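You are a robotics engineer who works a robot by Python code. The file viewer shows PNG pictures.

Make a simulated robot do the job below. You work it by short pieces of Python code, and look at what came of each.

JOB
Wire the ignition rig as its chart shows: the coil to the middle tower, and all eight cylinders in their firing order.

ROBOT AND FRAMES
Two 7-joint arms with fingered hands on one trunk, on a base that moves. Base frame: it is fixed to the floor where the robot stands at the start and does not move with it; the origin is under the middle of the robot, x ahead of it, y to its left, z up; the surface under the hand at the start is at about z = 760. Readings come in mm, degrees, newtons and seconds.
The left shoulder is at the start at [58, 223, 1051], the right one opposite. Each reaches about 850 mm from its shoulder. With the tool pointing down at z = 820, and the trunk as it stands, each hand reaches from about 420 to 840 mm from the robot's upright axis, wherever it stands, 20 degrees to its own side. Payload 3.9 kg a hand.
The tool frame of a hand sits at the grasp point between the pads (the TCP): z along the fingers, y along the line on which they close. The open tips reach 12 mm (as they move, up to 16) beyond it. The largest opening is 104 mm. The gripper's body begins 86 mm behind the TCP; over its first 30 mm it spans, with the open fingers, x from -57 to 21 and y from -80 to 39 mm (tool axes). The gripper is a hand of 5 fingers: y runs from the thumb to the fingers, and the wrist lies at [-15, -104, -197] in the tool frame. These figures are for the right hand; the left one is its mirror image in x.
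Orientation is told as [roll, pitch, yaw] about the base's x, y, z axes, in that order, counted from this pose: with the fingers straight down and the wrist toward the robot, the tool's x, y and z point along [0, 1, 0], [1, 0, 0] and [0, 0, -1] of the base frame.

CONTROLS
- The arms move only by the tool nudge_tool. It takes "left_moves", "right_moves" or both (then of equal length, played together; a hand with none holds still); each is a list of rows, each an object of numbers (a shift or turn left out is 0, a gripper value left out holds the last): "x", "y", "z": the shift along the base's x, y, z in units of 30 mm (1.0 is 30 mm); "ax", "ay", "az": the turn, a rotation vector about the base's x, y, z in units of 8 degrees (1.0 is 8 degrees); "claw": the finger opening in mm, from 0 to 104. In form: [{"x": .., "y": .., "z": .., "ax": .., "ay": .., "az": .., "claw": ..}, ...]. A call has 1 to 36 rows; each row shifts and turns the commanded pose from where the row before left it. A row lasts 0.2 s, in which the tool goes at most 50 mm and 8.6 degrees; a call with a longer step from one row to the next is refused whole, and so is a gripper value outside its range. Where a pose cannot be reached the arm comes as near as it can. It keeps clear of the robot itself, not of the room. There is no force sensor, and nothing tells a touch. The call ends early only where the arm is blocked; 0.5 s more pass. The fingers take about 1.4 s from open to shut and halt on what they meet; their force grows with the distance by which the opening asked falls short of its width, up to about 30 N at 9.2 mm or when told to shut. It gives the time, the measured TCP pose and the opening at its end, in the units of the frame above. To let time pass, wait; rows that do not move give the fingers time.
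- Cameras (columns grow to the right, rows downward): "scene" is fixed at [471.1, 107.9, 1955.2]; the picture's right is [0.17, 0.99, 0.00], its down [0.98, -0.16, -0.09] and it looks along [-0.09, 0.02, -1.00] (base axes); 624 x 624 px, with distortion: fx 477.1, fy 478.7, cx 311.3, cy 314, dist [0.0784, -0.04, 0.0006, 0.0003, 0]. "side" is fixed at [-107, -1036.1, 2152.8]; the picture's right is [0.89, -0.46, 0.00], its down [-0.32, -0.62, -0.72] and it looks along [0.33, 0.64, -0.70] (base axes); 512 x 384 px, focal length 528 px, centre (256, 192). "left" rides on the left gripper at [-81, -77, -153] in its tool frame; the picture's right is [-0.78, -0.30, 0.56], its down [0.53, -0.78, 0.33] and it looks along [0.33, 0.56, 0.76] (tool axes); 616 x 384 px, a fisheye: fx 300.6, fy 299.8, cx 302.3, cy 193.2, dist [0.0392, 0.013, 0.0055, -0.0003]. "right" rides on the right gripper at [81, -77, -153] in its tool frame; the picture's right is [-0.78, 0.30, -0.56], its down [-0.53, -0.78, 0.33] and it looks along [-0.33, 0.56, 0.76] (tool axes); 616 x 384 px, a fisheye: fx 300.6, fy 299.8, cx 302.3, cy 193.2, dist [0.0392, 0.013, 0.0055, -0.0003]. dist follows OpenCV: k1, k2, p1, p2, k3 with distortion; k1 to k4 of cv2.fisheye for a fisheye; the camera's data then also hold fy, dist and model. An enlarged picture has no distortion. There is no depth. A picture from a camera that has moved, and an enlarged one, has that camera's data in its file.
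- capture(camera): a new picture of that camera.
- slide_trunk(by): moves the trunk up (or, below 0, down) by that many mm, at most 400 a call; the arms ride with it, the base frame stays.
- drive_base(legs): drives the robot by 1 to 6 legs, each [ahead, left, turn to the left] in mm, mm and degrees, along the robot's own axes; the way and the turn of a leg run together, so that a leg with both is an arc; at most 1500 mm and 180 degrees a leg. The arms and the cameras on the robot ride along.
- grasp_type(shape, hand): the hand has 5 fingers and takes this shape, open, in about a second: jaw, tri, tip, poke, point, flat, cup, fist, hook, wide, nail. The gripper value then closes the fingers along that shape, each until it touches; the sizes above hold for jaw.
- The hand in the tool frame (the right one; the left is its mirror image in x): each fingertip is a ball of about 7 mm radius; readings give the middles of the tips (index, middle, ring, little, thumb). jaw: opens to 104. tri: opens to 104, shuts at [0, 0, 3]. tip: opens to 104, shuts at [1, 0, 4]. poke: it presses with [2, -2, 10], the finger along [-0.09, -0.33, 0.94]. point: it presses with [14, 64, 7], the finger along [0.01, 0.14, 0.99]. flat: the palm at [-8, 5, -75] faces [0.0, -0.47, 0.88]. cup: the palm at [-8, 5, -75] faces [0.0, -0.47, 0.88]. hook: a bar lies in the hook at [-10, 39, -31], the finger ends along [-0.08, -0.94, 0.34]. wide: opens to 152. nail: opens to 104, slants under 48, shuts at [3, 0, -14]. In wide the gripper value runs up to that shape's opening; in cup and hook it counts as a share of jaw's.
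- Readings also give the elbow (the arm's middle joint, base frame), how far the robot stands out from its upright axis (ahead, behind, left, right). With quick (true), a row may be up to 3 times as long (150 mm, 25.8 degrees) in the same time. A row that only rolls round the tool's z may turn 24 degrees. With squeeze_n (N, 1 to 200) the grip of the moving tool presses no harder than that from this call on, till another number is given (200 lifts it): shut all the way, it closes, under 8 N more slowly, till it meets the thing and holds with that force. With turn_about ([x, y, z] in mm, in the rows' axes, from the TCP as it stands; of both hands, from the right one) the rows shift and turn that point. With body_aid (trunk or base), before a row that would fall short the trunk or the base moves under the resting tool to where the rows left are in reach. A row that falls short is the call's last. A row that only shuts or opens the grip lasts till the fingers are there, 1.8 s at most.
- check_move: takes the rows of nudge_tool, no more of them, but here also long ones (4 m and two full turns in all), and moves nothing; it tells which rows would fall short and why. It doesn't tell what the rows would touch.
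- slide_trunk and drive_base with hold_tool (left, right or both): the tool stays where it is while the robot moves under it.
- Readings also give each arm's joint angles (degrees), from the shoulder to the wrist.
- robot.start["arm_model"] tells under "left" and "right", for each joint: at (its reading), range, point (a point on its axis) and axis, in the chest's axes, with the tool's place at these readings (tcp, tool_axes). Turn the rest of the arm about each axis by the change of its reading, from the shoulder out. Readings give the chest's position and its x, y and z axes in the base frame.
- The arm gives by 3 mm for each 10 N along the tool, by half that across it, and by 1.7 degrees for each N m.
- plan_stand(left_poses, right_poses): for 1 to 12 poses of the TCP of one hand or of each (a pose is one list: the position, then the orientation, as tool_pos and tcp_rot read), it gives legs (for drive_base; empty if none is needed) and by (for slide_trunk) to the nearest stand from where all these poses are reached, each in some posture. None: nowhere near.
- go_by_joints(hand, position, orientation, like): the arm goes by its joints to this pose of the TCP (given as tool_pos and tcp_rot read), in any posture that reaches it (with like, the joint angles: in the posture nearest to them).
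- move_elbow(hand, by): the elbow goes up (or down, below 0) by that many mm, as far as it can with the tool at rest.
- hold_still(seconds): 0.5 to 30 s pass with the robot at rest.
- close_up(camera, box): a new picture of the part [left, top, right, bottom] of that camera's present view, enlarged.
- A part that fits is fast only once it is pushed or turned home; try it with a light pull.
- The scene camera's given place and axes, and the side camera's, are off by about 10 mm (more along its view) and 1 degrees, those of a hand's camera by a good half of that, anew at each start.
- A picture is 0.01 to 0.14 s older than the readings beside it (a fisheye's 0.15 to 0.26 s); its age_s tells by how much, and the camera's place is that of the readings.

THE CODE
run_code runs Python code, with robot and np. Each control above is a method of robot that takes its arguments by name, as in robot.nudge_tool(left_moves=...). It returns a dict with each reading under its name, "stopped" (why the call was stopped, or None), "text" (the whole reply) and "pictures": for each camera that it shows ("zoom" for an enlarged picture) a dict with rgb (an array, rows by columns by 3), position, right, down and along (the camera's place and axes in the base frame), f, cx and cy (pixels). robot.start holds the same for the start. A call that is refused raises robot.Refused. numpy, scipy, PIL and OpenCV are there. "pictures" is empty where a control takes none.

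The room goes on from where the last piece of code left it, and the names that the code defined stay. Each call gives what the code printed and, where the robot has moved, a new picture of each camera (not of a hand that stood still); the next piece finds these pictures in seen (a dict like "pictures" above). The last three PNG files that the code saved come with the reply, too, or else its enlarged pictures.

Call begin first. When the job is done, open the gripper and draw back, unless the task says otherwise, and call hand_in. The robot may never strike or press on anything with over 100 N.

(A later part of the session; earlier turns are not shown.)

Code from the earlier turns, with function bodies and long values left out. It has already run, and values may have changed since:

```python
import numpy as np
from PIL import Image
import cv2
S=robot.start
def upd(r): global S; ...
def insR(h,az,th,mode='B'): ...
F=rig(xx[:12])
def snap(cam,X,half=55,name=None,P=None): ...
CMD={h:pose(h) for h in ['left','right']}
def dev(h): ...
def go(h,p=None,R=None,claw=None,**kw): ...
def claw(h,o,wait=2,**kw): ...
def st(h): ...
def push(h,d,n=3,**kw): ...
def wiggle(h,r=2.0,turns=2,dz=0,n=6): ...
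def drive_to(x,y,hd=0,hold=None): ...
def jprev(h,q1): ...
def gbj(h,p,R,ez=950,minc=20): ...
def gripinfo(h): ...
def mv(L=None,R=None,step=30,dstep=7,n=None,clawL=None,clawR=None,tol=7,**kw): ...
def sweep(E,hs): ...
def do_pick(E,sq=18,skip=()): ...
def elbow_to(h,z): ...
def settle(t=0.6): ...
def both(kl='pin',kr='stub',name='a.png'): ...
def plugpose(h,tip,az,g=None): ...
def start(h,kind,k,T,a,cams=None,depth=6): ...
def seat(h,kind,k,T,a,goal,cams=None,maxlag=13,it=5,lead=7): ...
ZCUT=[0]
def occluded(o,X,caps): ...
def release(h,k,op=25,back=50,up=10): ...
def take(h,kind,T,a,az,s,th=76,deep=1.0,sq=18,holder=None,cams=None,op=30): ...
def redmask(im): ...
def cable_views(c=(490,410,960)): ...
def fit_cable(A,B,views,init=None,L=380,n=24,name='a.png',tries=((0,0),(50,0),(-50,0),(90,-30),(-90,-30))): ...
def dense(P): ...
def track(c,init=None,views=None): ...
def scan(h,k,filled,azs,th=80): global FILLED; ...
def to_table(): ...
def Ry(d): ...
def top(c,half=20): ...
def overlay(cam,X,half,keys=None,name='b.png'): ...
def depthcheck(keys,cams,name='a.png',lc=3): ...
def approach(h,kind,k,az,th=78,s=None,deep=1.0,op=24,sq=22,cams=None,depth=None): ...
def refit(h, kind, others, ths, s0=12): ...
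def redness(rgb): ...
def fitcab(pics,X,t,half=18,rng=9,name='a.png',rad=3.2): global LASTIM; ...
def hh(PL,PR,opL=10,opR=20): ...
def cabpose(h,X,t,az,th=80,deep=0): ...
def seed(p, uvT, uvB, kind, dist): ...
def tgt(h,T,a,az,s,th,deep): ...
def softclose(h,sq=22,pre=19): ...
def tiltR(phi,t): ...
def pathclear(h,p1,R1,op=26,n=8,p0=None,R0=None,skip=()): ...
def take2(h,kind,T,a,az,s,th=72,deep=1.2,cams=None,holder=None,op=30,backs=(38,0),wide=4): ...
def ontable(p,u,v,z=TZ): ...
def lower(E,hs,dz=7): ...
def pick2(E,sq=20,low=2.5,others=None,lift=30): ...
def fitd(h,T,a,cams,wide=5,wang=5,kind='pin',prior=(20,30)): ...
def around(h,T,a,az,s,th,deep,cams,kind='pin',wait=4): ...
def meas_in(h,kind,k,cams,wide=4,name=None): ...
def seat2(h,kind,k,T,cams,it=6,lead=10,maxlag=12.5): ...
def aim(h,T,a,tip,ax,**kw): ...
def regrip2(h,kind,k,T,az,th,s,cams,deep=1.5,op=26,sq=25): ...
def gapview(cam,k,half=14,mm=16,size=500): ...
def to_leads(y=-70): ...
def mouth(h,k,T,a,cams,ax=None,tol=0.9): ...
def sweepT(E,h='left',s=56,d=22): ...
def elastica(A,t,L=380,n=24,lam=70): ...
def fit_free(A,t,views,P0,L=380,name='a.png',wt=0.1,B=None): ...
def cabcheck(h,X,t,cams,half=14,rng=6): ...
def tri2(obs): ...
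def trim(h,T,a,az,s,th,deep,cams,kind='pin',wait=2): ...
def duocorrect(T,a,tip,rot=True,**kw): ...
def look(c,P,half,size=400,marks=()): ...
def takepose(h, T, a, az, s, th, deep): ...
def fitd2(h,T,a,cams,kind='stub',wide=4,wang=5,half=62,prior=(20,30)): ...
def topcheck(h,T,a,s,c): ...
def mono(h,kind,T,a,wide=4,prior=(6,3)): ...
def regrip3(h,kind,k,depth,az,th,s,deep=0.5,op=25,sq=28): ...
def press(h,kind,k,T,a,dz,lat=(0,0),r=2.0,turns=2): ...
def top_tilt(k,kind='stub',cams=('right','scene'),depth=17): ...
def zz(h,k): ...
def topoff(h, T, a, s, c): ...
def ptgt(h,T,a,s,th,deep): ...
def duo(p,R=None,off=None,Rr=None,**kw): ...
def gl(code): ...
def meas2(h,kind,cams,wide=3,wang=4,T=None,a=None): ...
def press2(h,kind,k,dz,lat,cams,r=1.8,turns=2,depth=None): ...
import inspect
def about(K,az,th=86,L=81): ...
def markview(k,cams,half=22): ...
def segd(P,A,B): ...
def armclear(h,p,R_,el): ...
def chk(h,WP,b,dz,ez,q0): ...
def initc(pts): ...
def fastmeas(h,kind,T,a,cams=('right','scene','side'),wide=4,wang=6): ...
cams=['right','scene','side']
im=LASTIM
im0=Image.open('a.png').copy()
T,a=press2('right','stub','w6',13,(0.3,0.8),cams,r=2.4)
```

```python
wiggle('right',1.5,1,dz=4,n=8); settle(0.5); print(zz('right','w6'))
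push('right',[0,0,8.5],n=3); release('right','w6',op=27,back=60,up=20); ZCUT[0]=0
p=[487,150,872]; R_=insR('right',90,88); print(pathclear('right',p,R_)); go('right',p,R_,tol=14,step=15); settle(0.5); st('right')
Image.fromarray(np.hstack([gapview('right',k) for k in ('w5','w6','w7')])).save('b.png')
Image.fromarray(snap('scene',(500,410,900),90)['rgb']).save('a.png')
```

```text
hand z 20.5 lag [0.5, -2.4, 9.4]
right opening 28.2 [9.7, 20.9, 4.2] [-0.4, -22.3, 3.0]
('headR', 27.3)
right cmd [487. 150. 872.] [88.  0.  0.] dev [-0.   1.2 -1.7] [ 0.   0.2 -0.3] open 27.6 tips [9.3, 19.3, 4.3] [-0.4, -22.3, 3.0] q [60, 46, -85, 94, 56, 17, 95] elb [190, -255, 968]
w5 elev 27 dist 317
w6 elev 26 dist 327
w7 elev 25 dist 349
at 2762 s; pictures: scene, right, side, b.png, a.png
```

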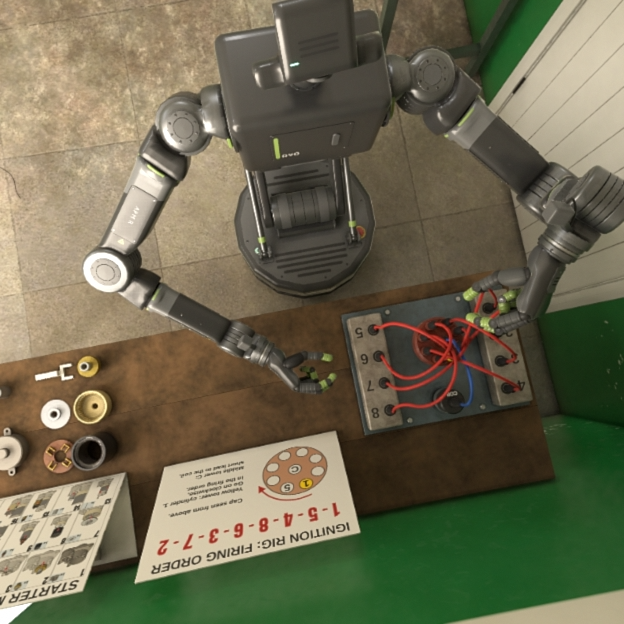

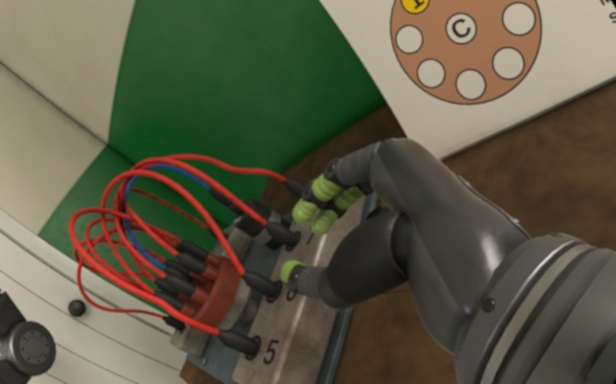

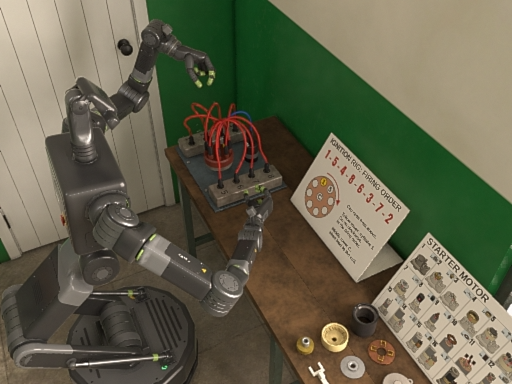

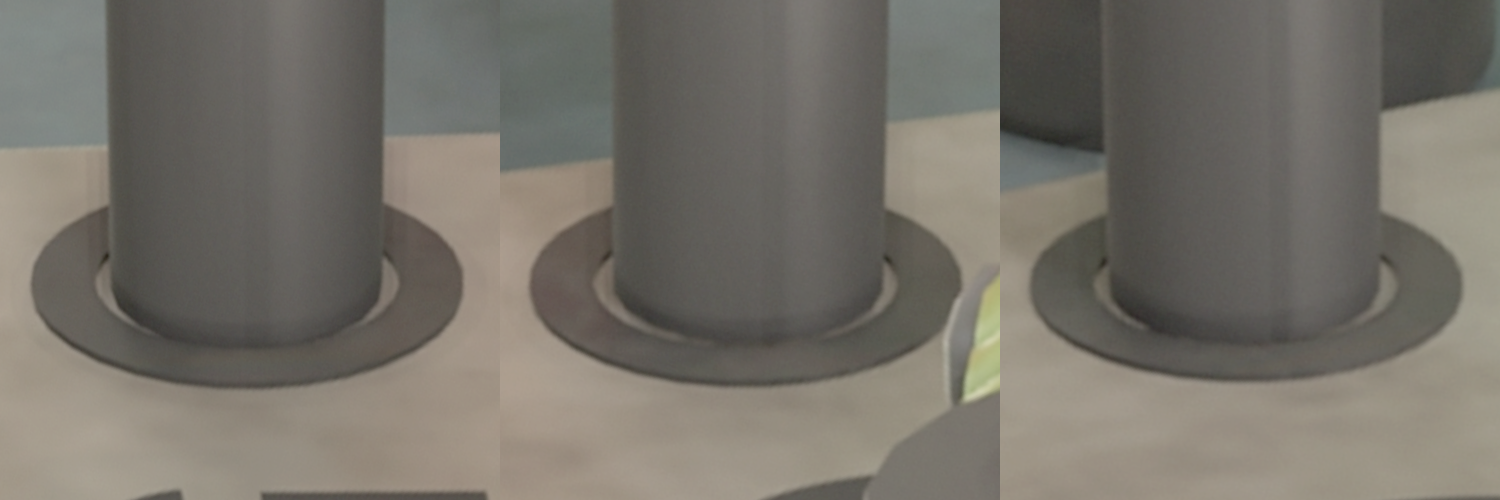

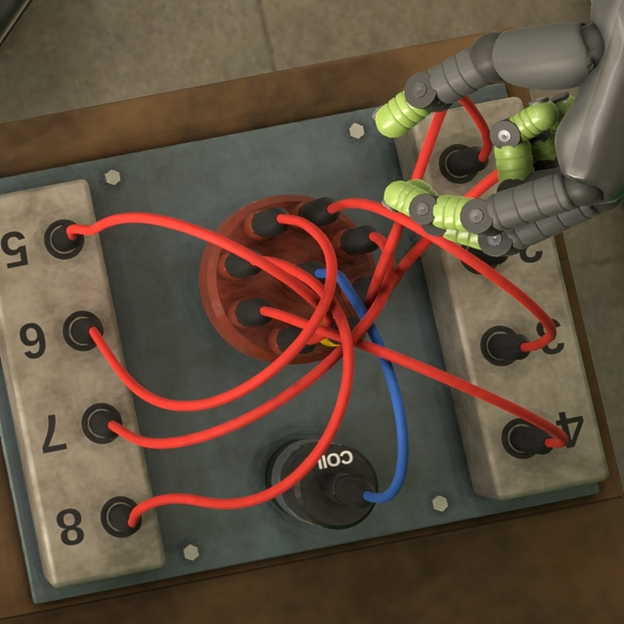

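```python
def lab(im,t):
    im=im.copy(); cv2.putText(im,t,(8,30),cv2.FONT_HERSHEY_SIMPLEX,1,(255,255,0),2); return im
def sheet(cam,keys,name,size=380):
    ims=[lab(gapview(cam,k,size=size),k) for k in keys]
    while len(ims)%4: ims.append(np.zeros_like(ims[0]))
    Image.fromarray(np.vstack([np.hstack(ims[i:i+4]) for i in range(0,len(ims),4)])).save(name)
p=[590,140,880]; R_=insR('right',90,88); print(pathclear('right',p,R_)); go('right',p,R_,tol=14,step=15); settle(0.5); st('right')
sheet('right',['t6','t8','t4','t5','C','coil','w6','w7'],'a.png')
```

```text
('table', 56.1)
right cmd [590. 140. 880.] [88.  0.  0.] dev [-0.3 -0.5 -2.3] [-0.2  0.1 -0.3] open 27.6 tips [9.3, 19.3, 4.3] [-0.4, -22.3, 3.0] q [75, 34, -100, 68, 47, 29, 120] elb [253, -206, 1009]
t6 elev 13 dist 433
t8 elev 14 dist 408
t4 elev 14 dist 406
t5 elev 13 dist 428
C elev 13 dist 444
coil elev 12 dist 458
w6 elev 28 dist 331
w7 elev 27 dist 333
at 2764 s; pictures: scene, right, side, a.png
```

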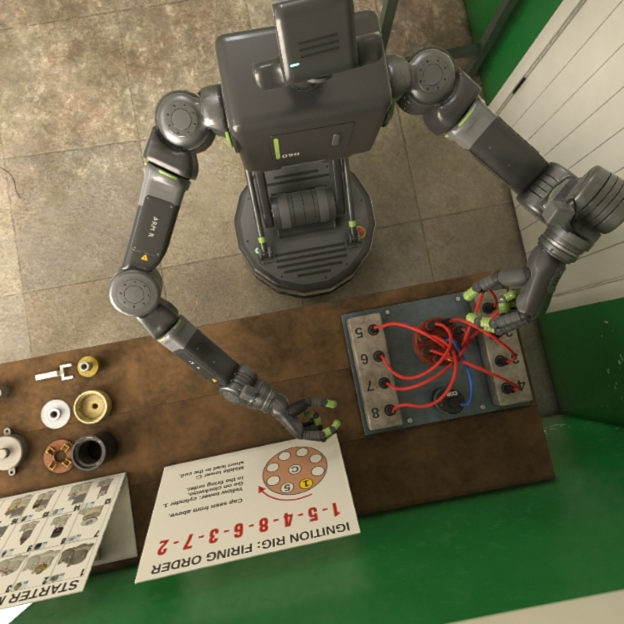

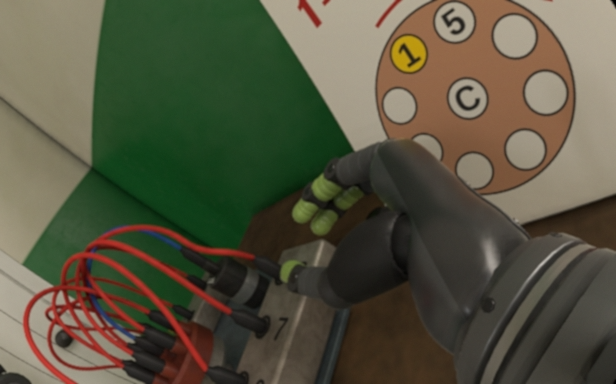

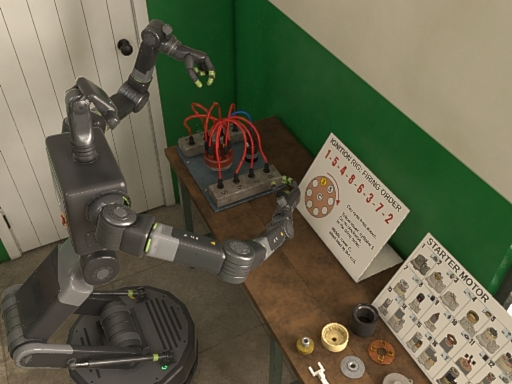

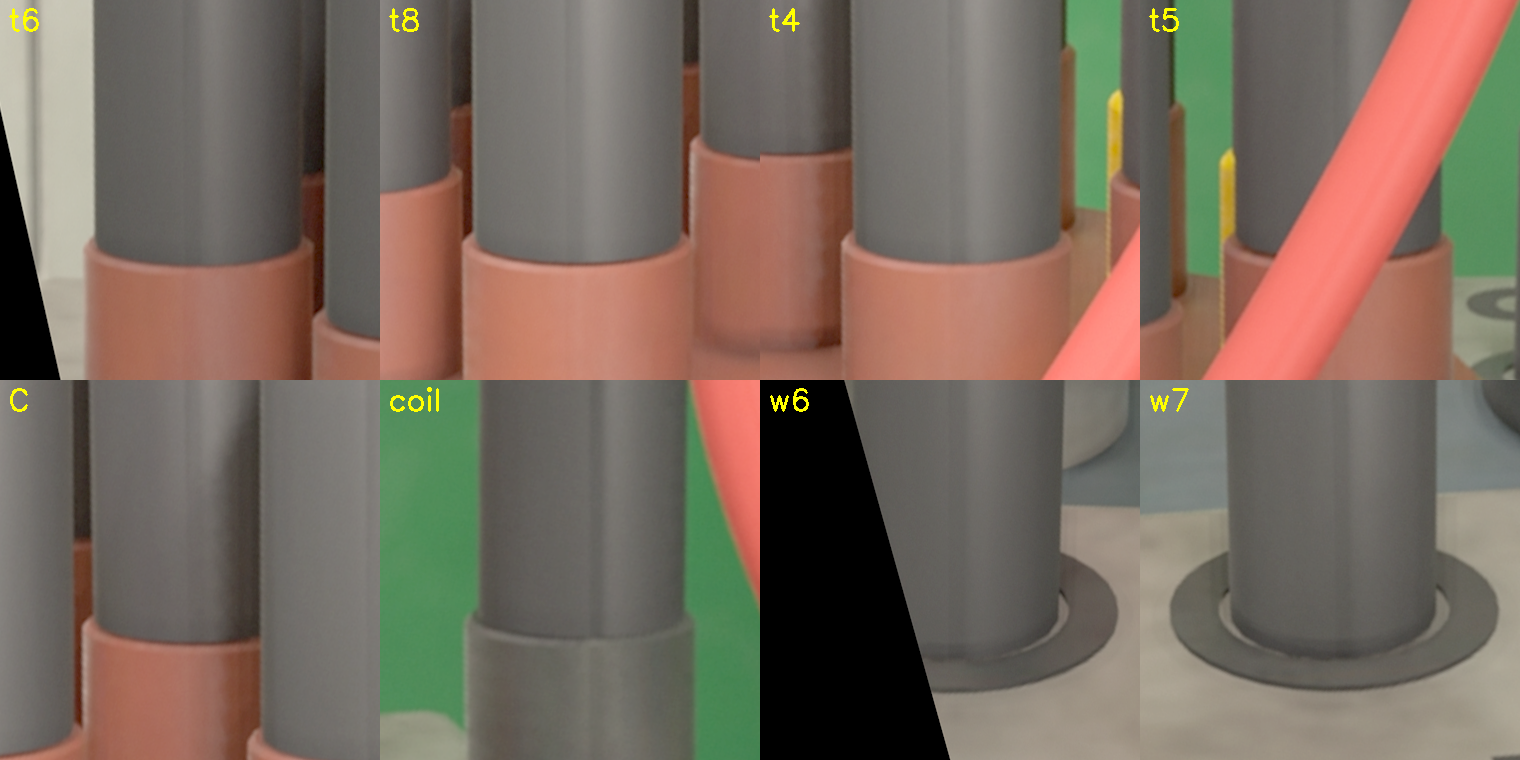

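```python
go('right',(612,148,875),insR('right',90,88),tol=14,step=15); settle(0.5)
Image.fromarray(np.hstack([lab(gapview('right',k),k) for k in ('w7','w8')])).save('c.png')
go('right',(520,60,930),insR('right',90,70),tol=14,step=20); elbow_to('right',930); go('right',(420,-60,1030),insR('right',90,45),tol=14,step=25); st('right')
drive_to(-40,340,0); st('left')
for p,R_ in [((450,660,1100),insR('left',-90,55)),((480,690,950),insR('left',-88,75)),((480,680,862),insR('left',-82,96))]:
    print(pathclear('left',p,R_)); go('left',p,R_,tol=16,step=20)
settle(0.5); st('left')
sheet('left',['t3','t7','t2','t1','w1','w2','w3','w4'],'a.png')
```

```text
w7 elev 28 dist 320
w8 elev 27 dist 331
right elbow [177.9, -302.2, 1064.9] [ 83.  58. -96.  96. -10.  12. 166.]
right cmd [ 420.  -60. 1030.] [45.  0. -0.] dev [ 42.6  51.  -45.5] [10.9  0.1 -0. ] open 27.5 tips [9.3, 19.3, 4.3] [-0.4, -22.3, 3.0] q [137, 64, -147, 110, -11, 12, 174] elb [118, -324, 1195]
['right hand out of reach, approached as far as the arm can: row 5 (row 5: joint 3, 7 at its end (1 is at the shoulder); short by 10.0 mm and 2.0 degrees)', "right joints allow a turn about the tool's z of: [0.0, -360.0]"]
Traceback (most recent call last):
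  File "code395", line 3, in <module>
    go('right',(520,60,930),insR('right',90,70),tol=14,step=20); elbow_to('right',930); go('right',(420,-60,1030),insR('right',90,45),tol=14,step=25); st('right')
                                                                                        ~~^^^^^^^^^^^^^^^^^^^^^^^^^^^^^^^^^^^^^^^^^^^^^^^^^^^^^^^^^^^
  File "code19", line 24, in go
    return mv(**({'L':(p,R),'clawL':claw} if h=='left' else {'R':(p,R),'clawR':claw}),**kw)
  File "code62", line 22, in mv
    print([l for l in r['text'].split('\n') if not l.startswith(('left_','right_','chest','time','trunk','robot x','stands'))]); raise Short(str(bad))
                                                                                                                                 ^^^^^^^^^^^^^^^^^^^^^
Short: [('right', array([ 42.6,  51. , -45.5]), array([10.9,  0.1, -0. ]))]
at 2771 s; pictures: scene, right, side, c.png
```

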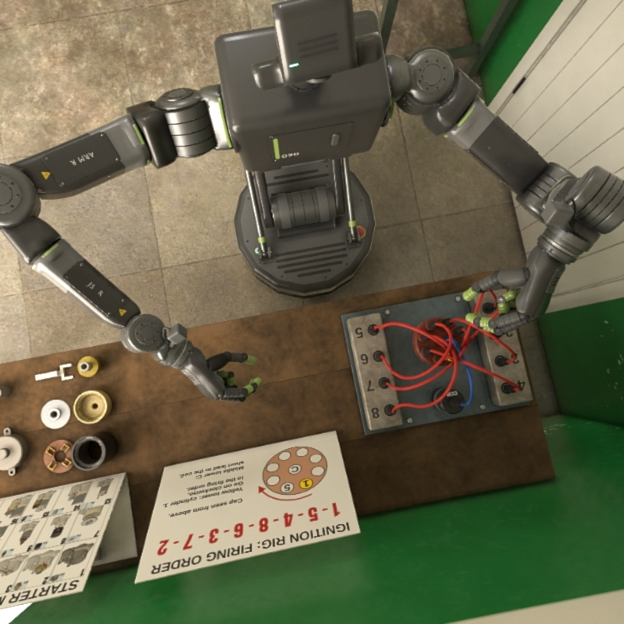

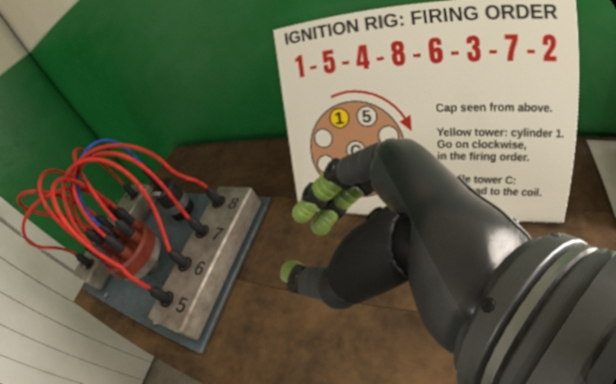

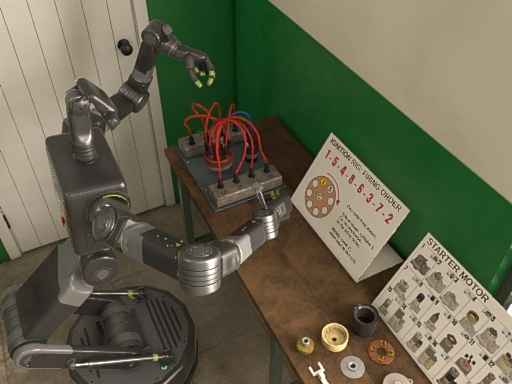

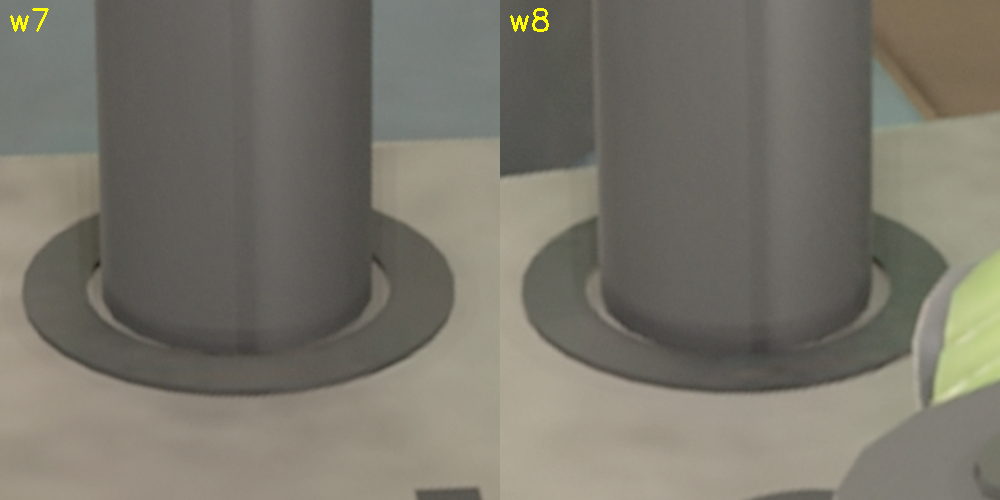

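```python
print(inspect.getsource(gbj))
gbj('right',(410,-50,1040),insR('right',90,45),[61,67,-36,121,85,-60,64]); st('right')
```

```text
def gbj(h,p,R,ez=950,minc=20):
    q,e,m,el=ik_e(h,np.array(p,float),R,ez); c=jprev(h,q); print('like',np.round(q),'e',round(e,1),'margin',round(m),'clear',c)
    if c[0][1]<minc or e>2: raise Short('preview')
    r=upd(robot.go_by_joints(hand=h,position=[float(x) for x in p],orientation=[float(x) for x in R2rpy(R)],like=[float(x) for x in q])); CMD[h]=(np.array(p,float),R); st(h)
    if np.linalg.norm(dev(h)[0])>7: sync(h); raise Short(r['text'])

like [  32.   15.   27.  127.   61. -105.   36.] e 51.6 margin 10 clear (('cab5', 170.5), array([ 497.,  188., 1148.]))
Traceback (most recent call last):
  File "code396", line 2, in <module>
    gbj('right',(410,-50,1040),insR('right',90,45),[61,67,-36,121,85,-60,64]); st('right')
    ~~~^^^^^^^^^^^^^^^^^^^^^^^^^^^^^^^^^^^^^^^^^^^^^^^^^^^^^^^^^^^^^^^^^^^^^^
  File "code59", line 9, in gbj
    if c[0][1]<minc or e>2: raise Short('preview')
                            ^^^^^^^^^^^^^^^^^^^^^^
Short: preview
at 2771 s; pictures: none, as the robot has not moved
```

```python
gbj('right',(410,-50,1040),insR('right',90,45),ez=1020,minc=40)
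```

```text
like [ 42.  69. -13. 118.  93. -65.  52.] e 0.0 margin 26 clear (('table', 207.8), array([461.,  -8., 985.]))
right cmd [ 410.  -50. 1040.] [45.  0. -0.] dev [-0.8  0.3 -0.2] [ 0.1 -0.1  0.2] open 27.5 tips [9.3, 19.3, 4.3] [-0.4, -22.3, 3.0] q [46, 73, -20, 118, 95, -60, 51] elb [70, -344, 1041]
at 2775 s; pictures: scene, right, side
```

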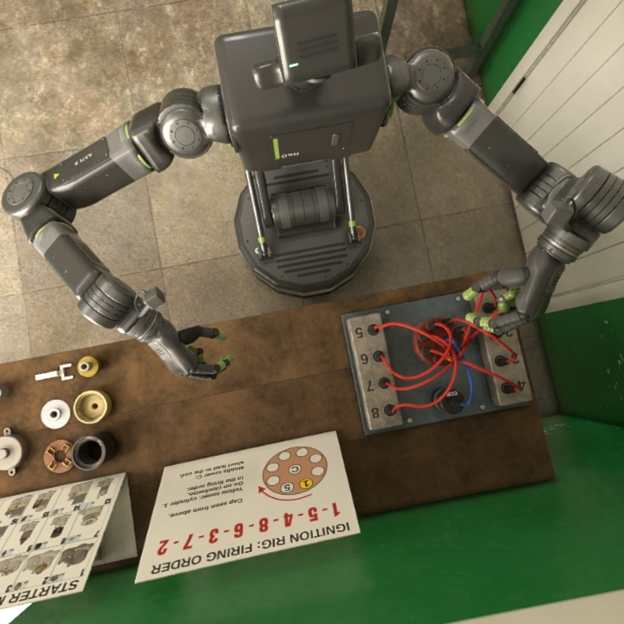

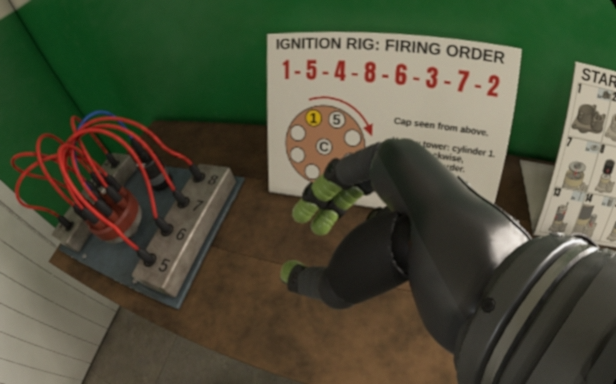

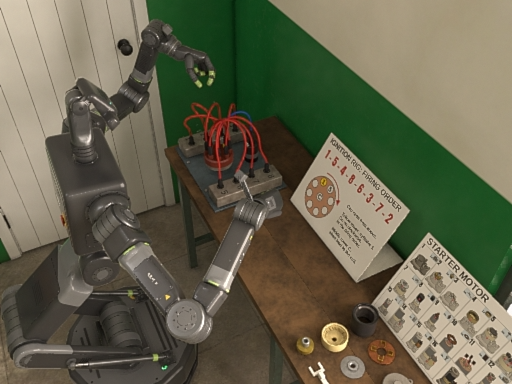

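```python
drive_to(-40,335,0); st('left'); st('right')
for p,R_ in [((450,650,1130),insR('left',-90,52)),((480,680,950),insR('left',-88,75)),((490,675,862),insR('left',-84,94))]:
    print(pathclear('left',p,R_)); go('left',p,R_,tol=16,step=20); print(S['left_elbow'])
settle(0.5); st('left')
sheet('left',['t3','t7','t2','t1','w1','w2','w3','w4'],'a.png')
```

```text
base [-42.3 326.2  -0.3]
left cmd [ 427.9  522.6 1192.8] [-44.8   0.   -0.6] dev [-0. -0. -0.] [-0. -0. -0.] open 20.3 tips [-9.4, 17.2, 3.2] [0.7, -17.9, 3.1] q [77, 43, -13, 106, 83, -100, 64] elb [234, 770, 1050]
right cmd [ 411.4   89.4 1040.8] [45.1  0.1  0.3] dev [-0. -0. -0.] [-0. -0. -0.] open 27.5 tips [9.3, 19.3, 4.3] [-0.4, -22.3, 3.0] q [46, 73, -20, 118, 96, -60, 51] elb [73, -207, 1043]
('cab2', 137.4)
[167.6, 808.3, 992.7]
('cab2', 114.9)
[112.7, 749.3, 874.7]
('headL', 75.4)
[108.4, 693.9, 834.9]
left cmd [490. 675. 862.] [-94.   0.   6.] dev [ 0.5 -1.7 -0.4] [-0.1  0.3  0.3] open 20.3 tips [-9.4, 17.2, 3.2] [0.7, -17.9, 3.1] q [24, 24, 26, 66, 105, -78, 6] elb [108, 694, 835]
t3 elev 9 dist 401
t7 elev 9 dist 382
t2 elev 9 dist 388
t1 elev 8 dist 415
w1 elev 23 dist 295
w2 elev 22 dist 306
w3 elev 20 dist 329
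w4 elev 18 dist 362
at 2785 s; pictures: scene, right, left, side, a.png
```

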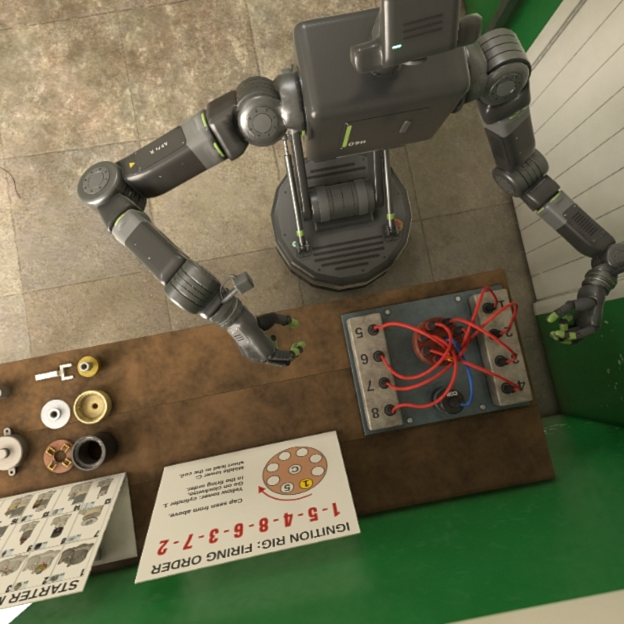

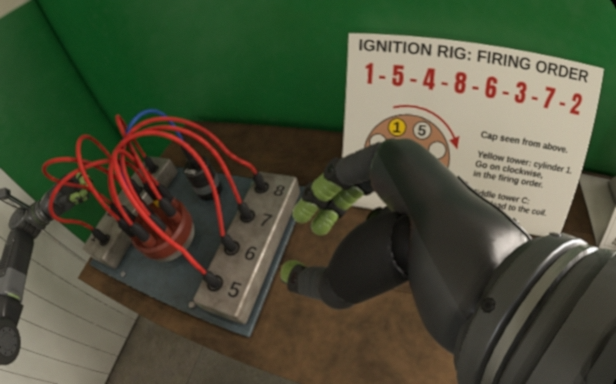

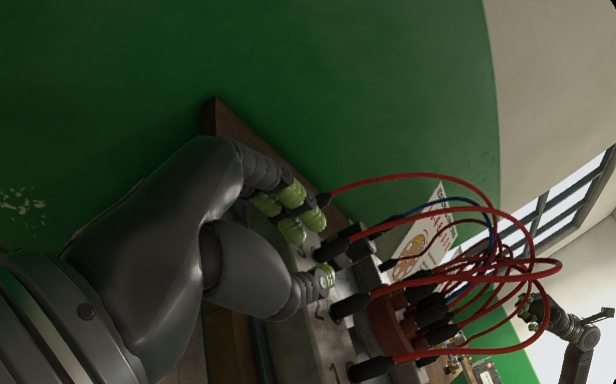

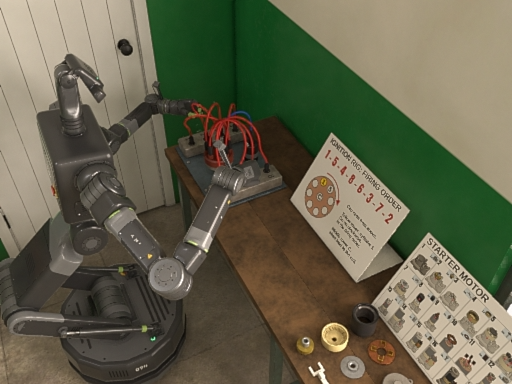

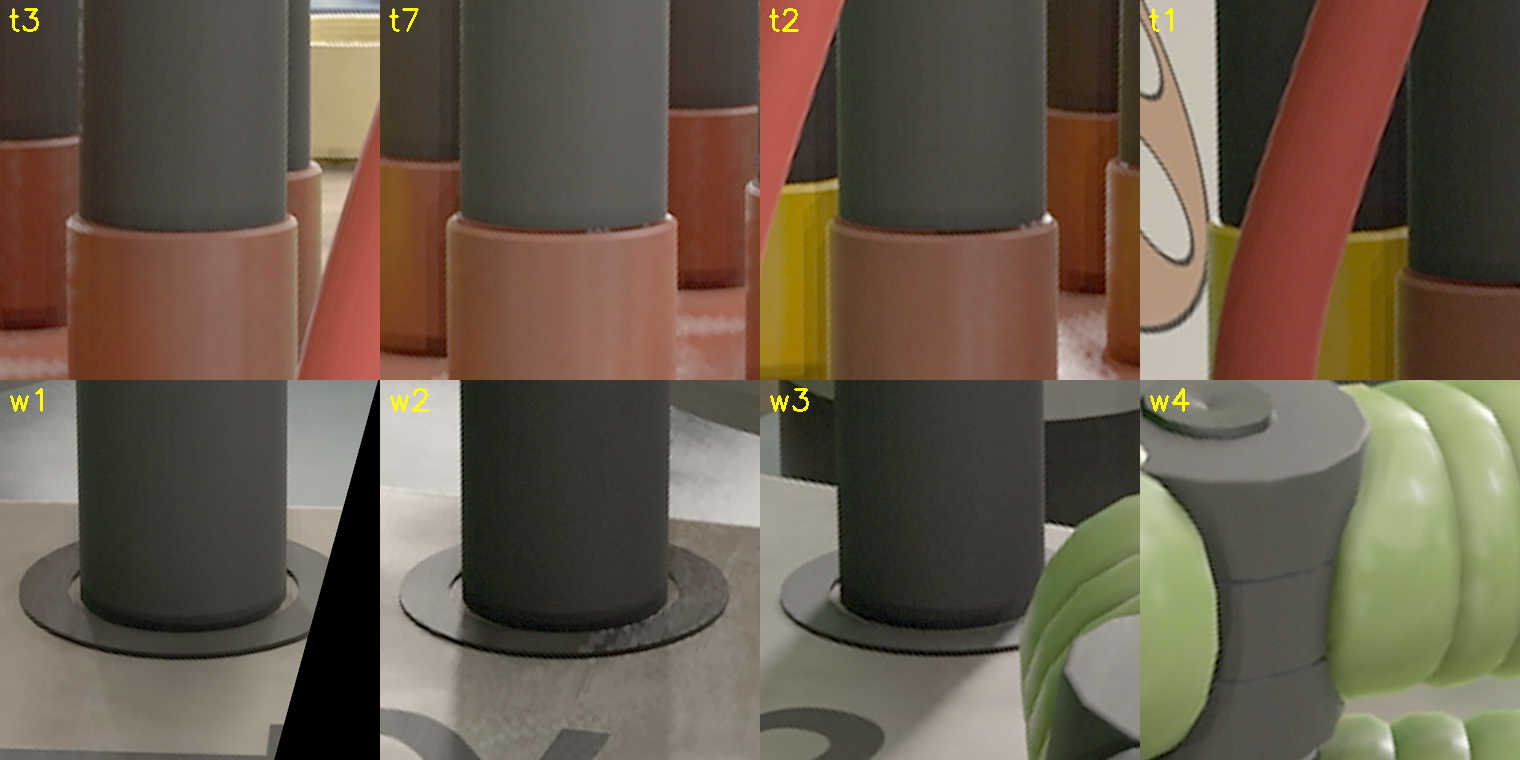

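```python
go('left',(560,680,850),insR('left',-90,86),tol=16,step=15); settle(0.5)
Image.fromarray(np.hstack([lab(gapview('left',k),k) for k in ('w3','w4')])).save('c.png')
for p,R_ in [((490,690,950),insR('left',-90,72)),((440,650,1130),insR('left',-90,50))]: go('left',p,R_,tol=16,step=22)
mv(L=((400,560,1190),insR('left',-90,45)),R=((400,70,1080),insR('right',90,45)),clawL=70,clawR=70,tol=16)
drive_to(-230,200,0); upd(robot.hold_still(seconds=8)); st('left'); st('right')
s0=robot.start['pictures']['scene']['rgb']; s1=robot.capture(camera='scene')['pictures']['scene']['rgb']
d0=robot.start['pictures']['side']['rgb']; d1=robot.capture(camera='side')['pictures']['side']['rgb']
Image.fromarray(np.hstack([s0,s1])).save('a.png'); Image.fromarray(np.hstack([d0,d1])).save('b.png')
```

```text
w3 elev 23 dist 309
w4 elev 22 dist 327
base [-232.4  197.8    0.8]
left cmd [ 203.8  436.9 1189.5] [-45.3  -0.4   1.1] dev [-0.1 -0.  -0. ] [-0. -0. -0.] open 70.7 tips [-8.7, 42.5, 4.0] [0.1, -43.7, 2.1] q [73, 51, -9, 110, 90, -98, 64] elb [1, 682, 1045]
right cmd [ 215.7  -50.6 1079.6] [45.1  0.   1.2] dev [-0. -0. -0.] [-0. -0. -0.] open 70.0 tips [9.2, 42.2, 3.6] [0.8, -43.3, 3.0] q [50, 75, -17, 116, 101, -64, 50] elb [-110, -339, 1063]
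at 2804 s; pictures: scene, right, left, side, c.png, a.png, b.png
```

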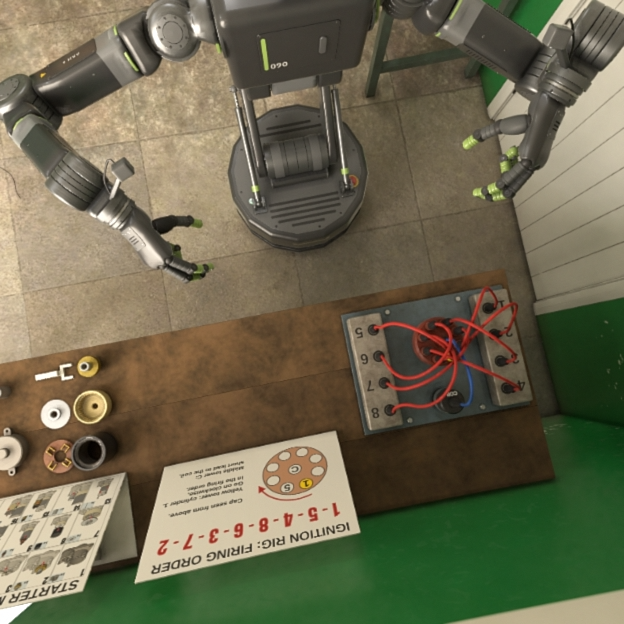

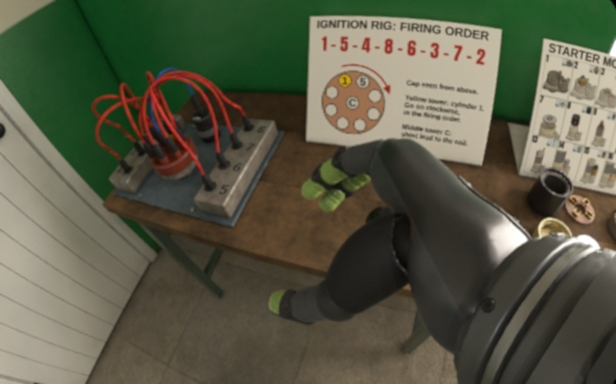

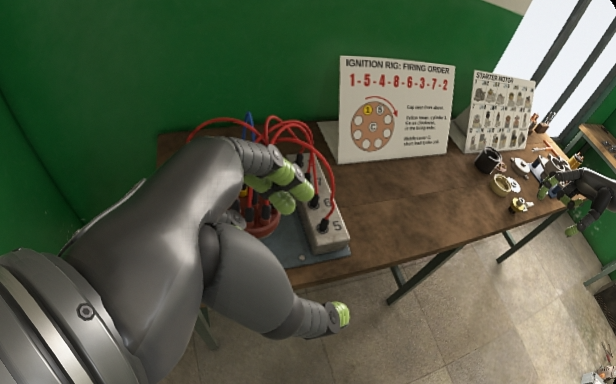

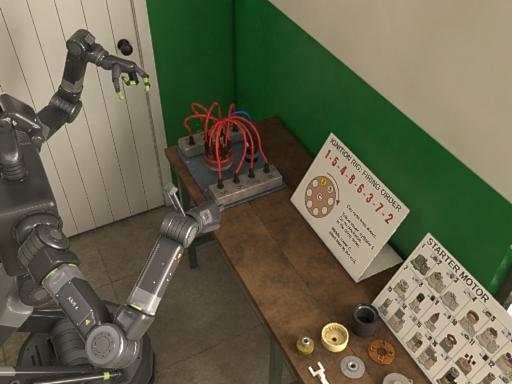

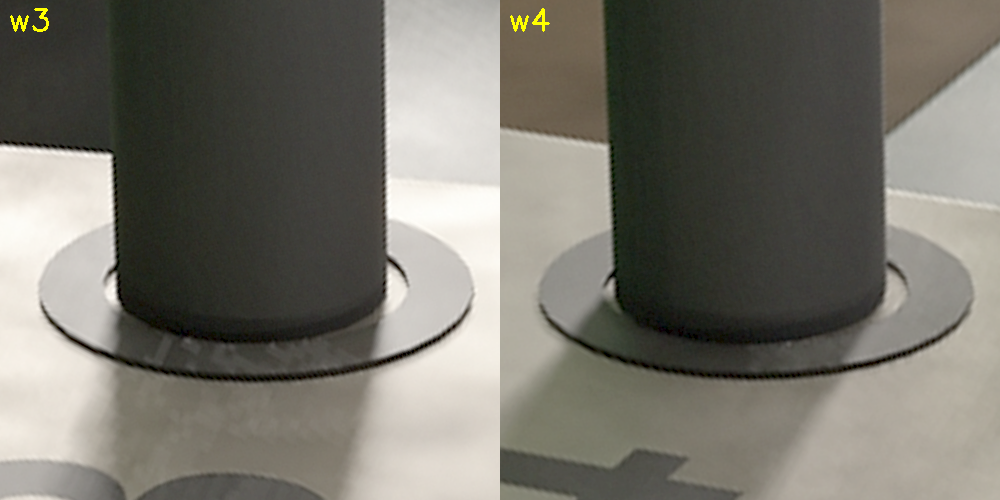

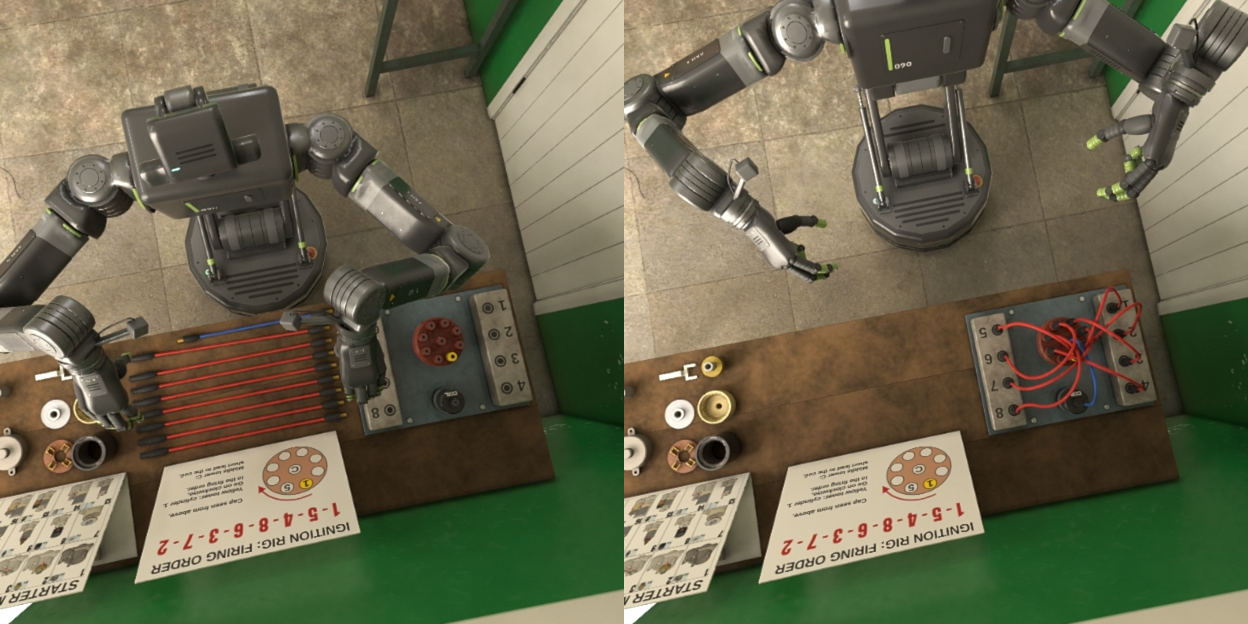

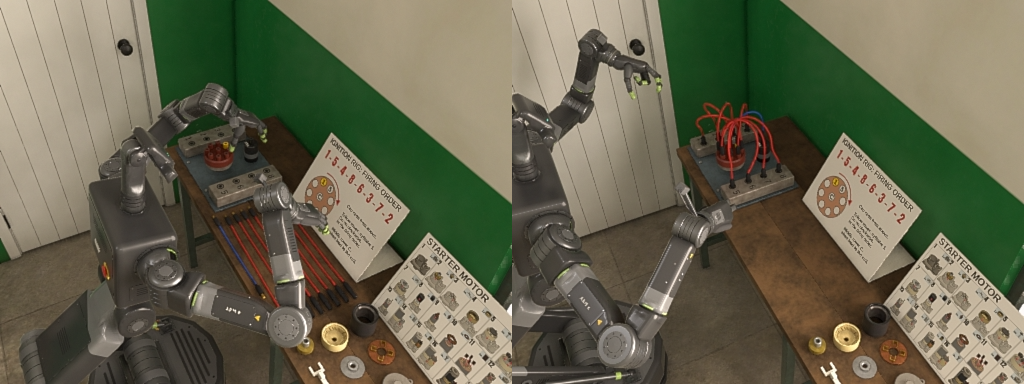

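```python
Image.fromarray(snap('scene',(500,415,900),100)['rgb']).save('a.png')
Image.fromarray(snap('side',(500,415,900),60)['rgb']).save('b.png')
Image.fromarray(robot.close_up(camera='right',box=[300,5,510,175])['pictures']['zoom']['rgb']).save('c.png')
```

```text
at 2804 s; pictures: a.png, b.png, c.png
```

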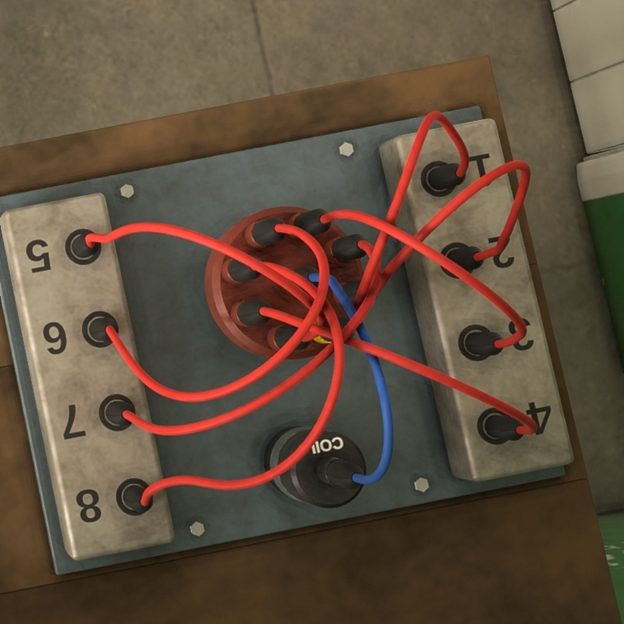

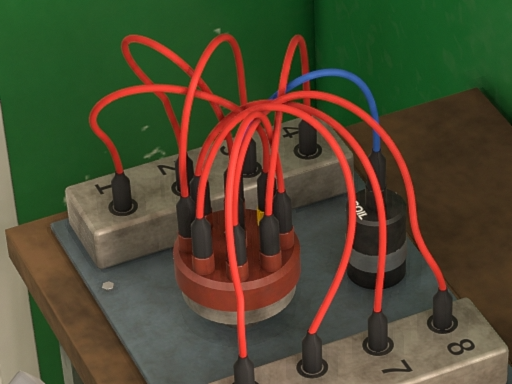

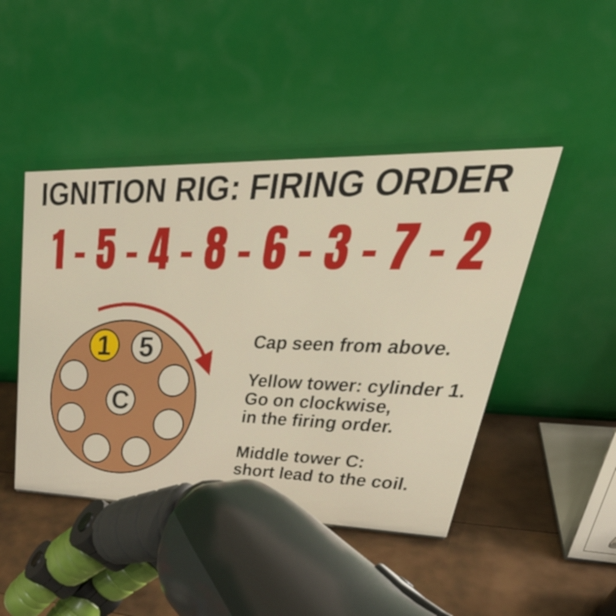

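Request:
hand_in()

```text
Handed in.
```

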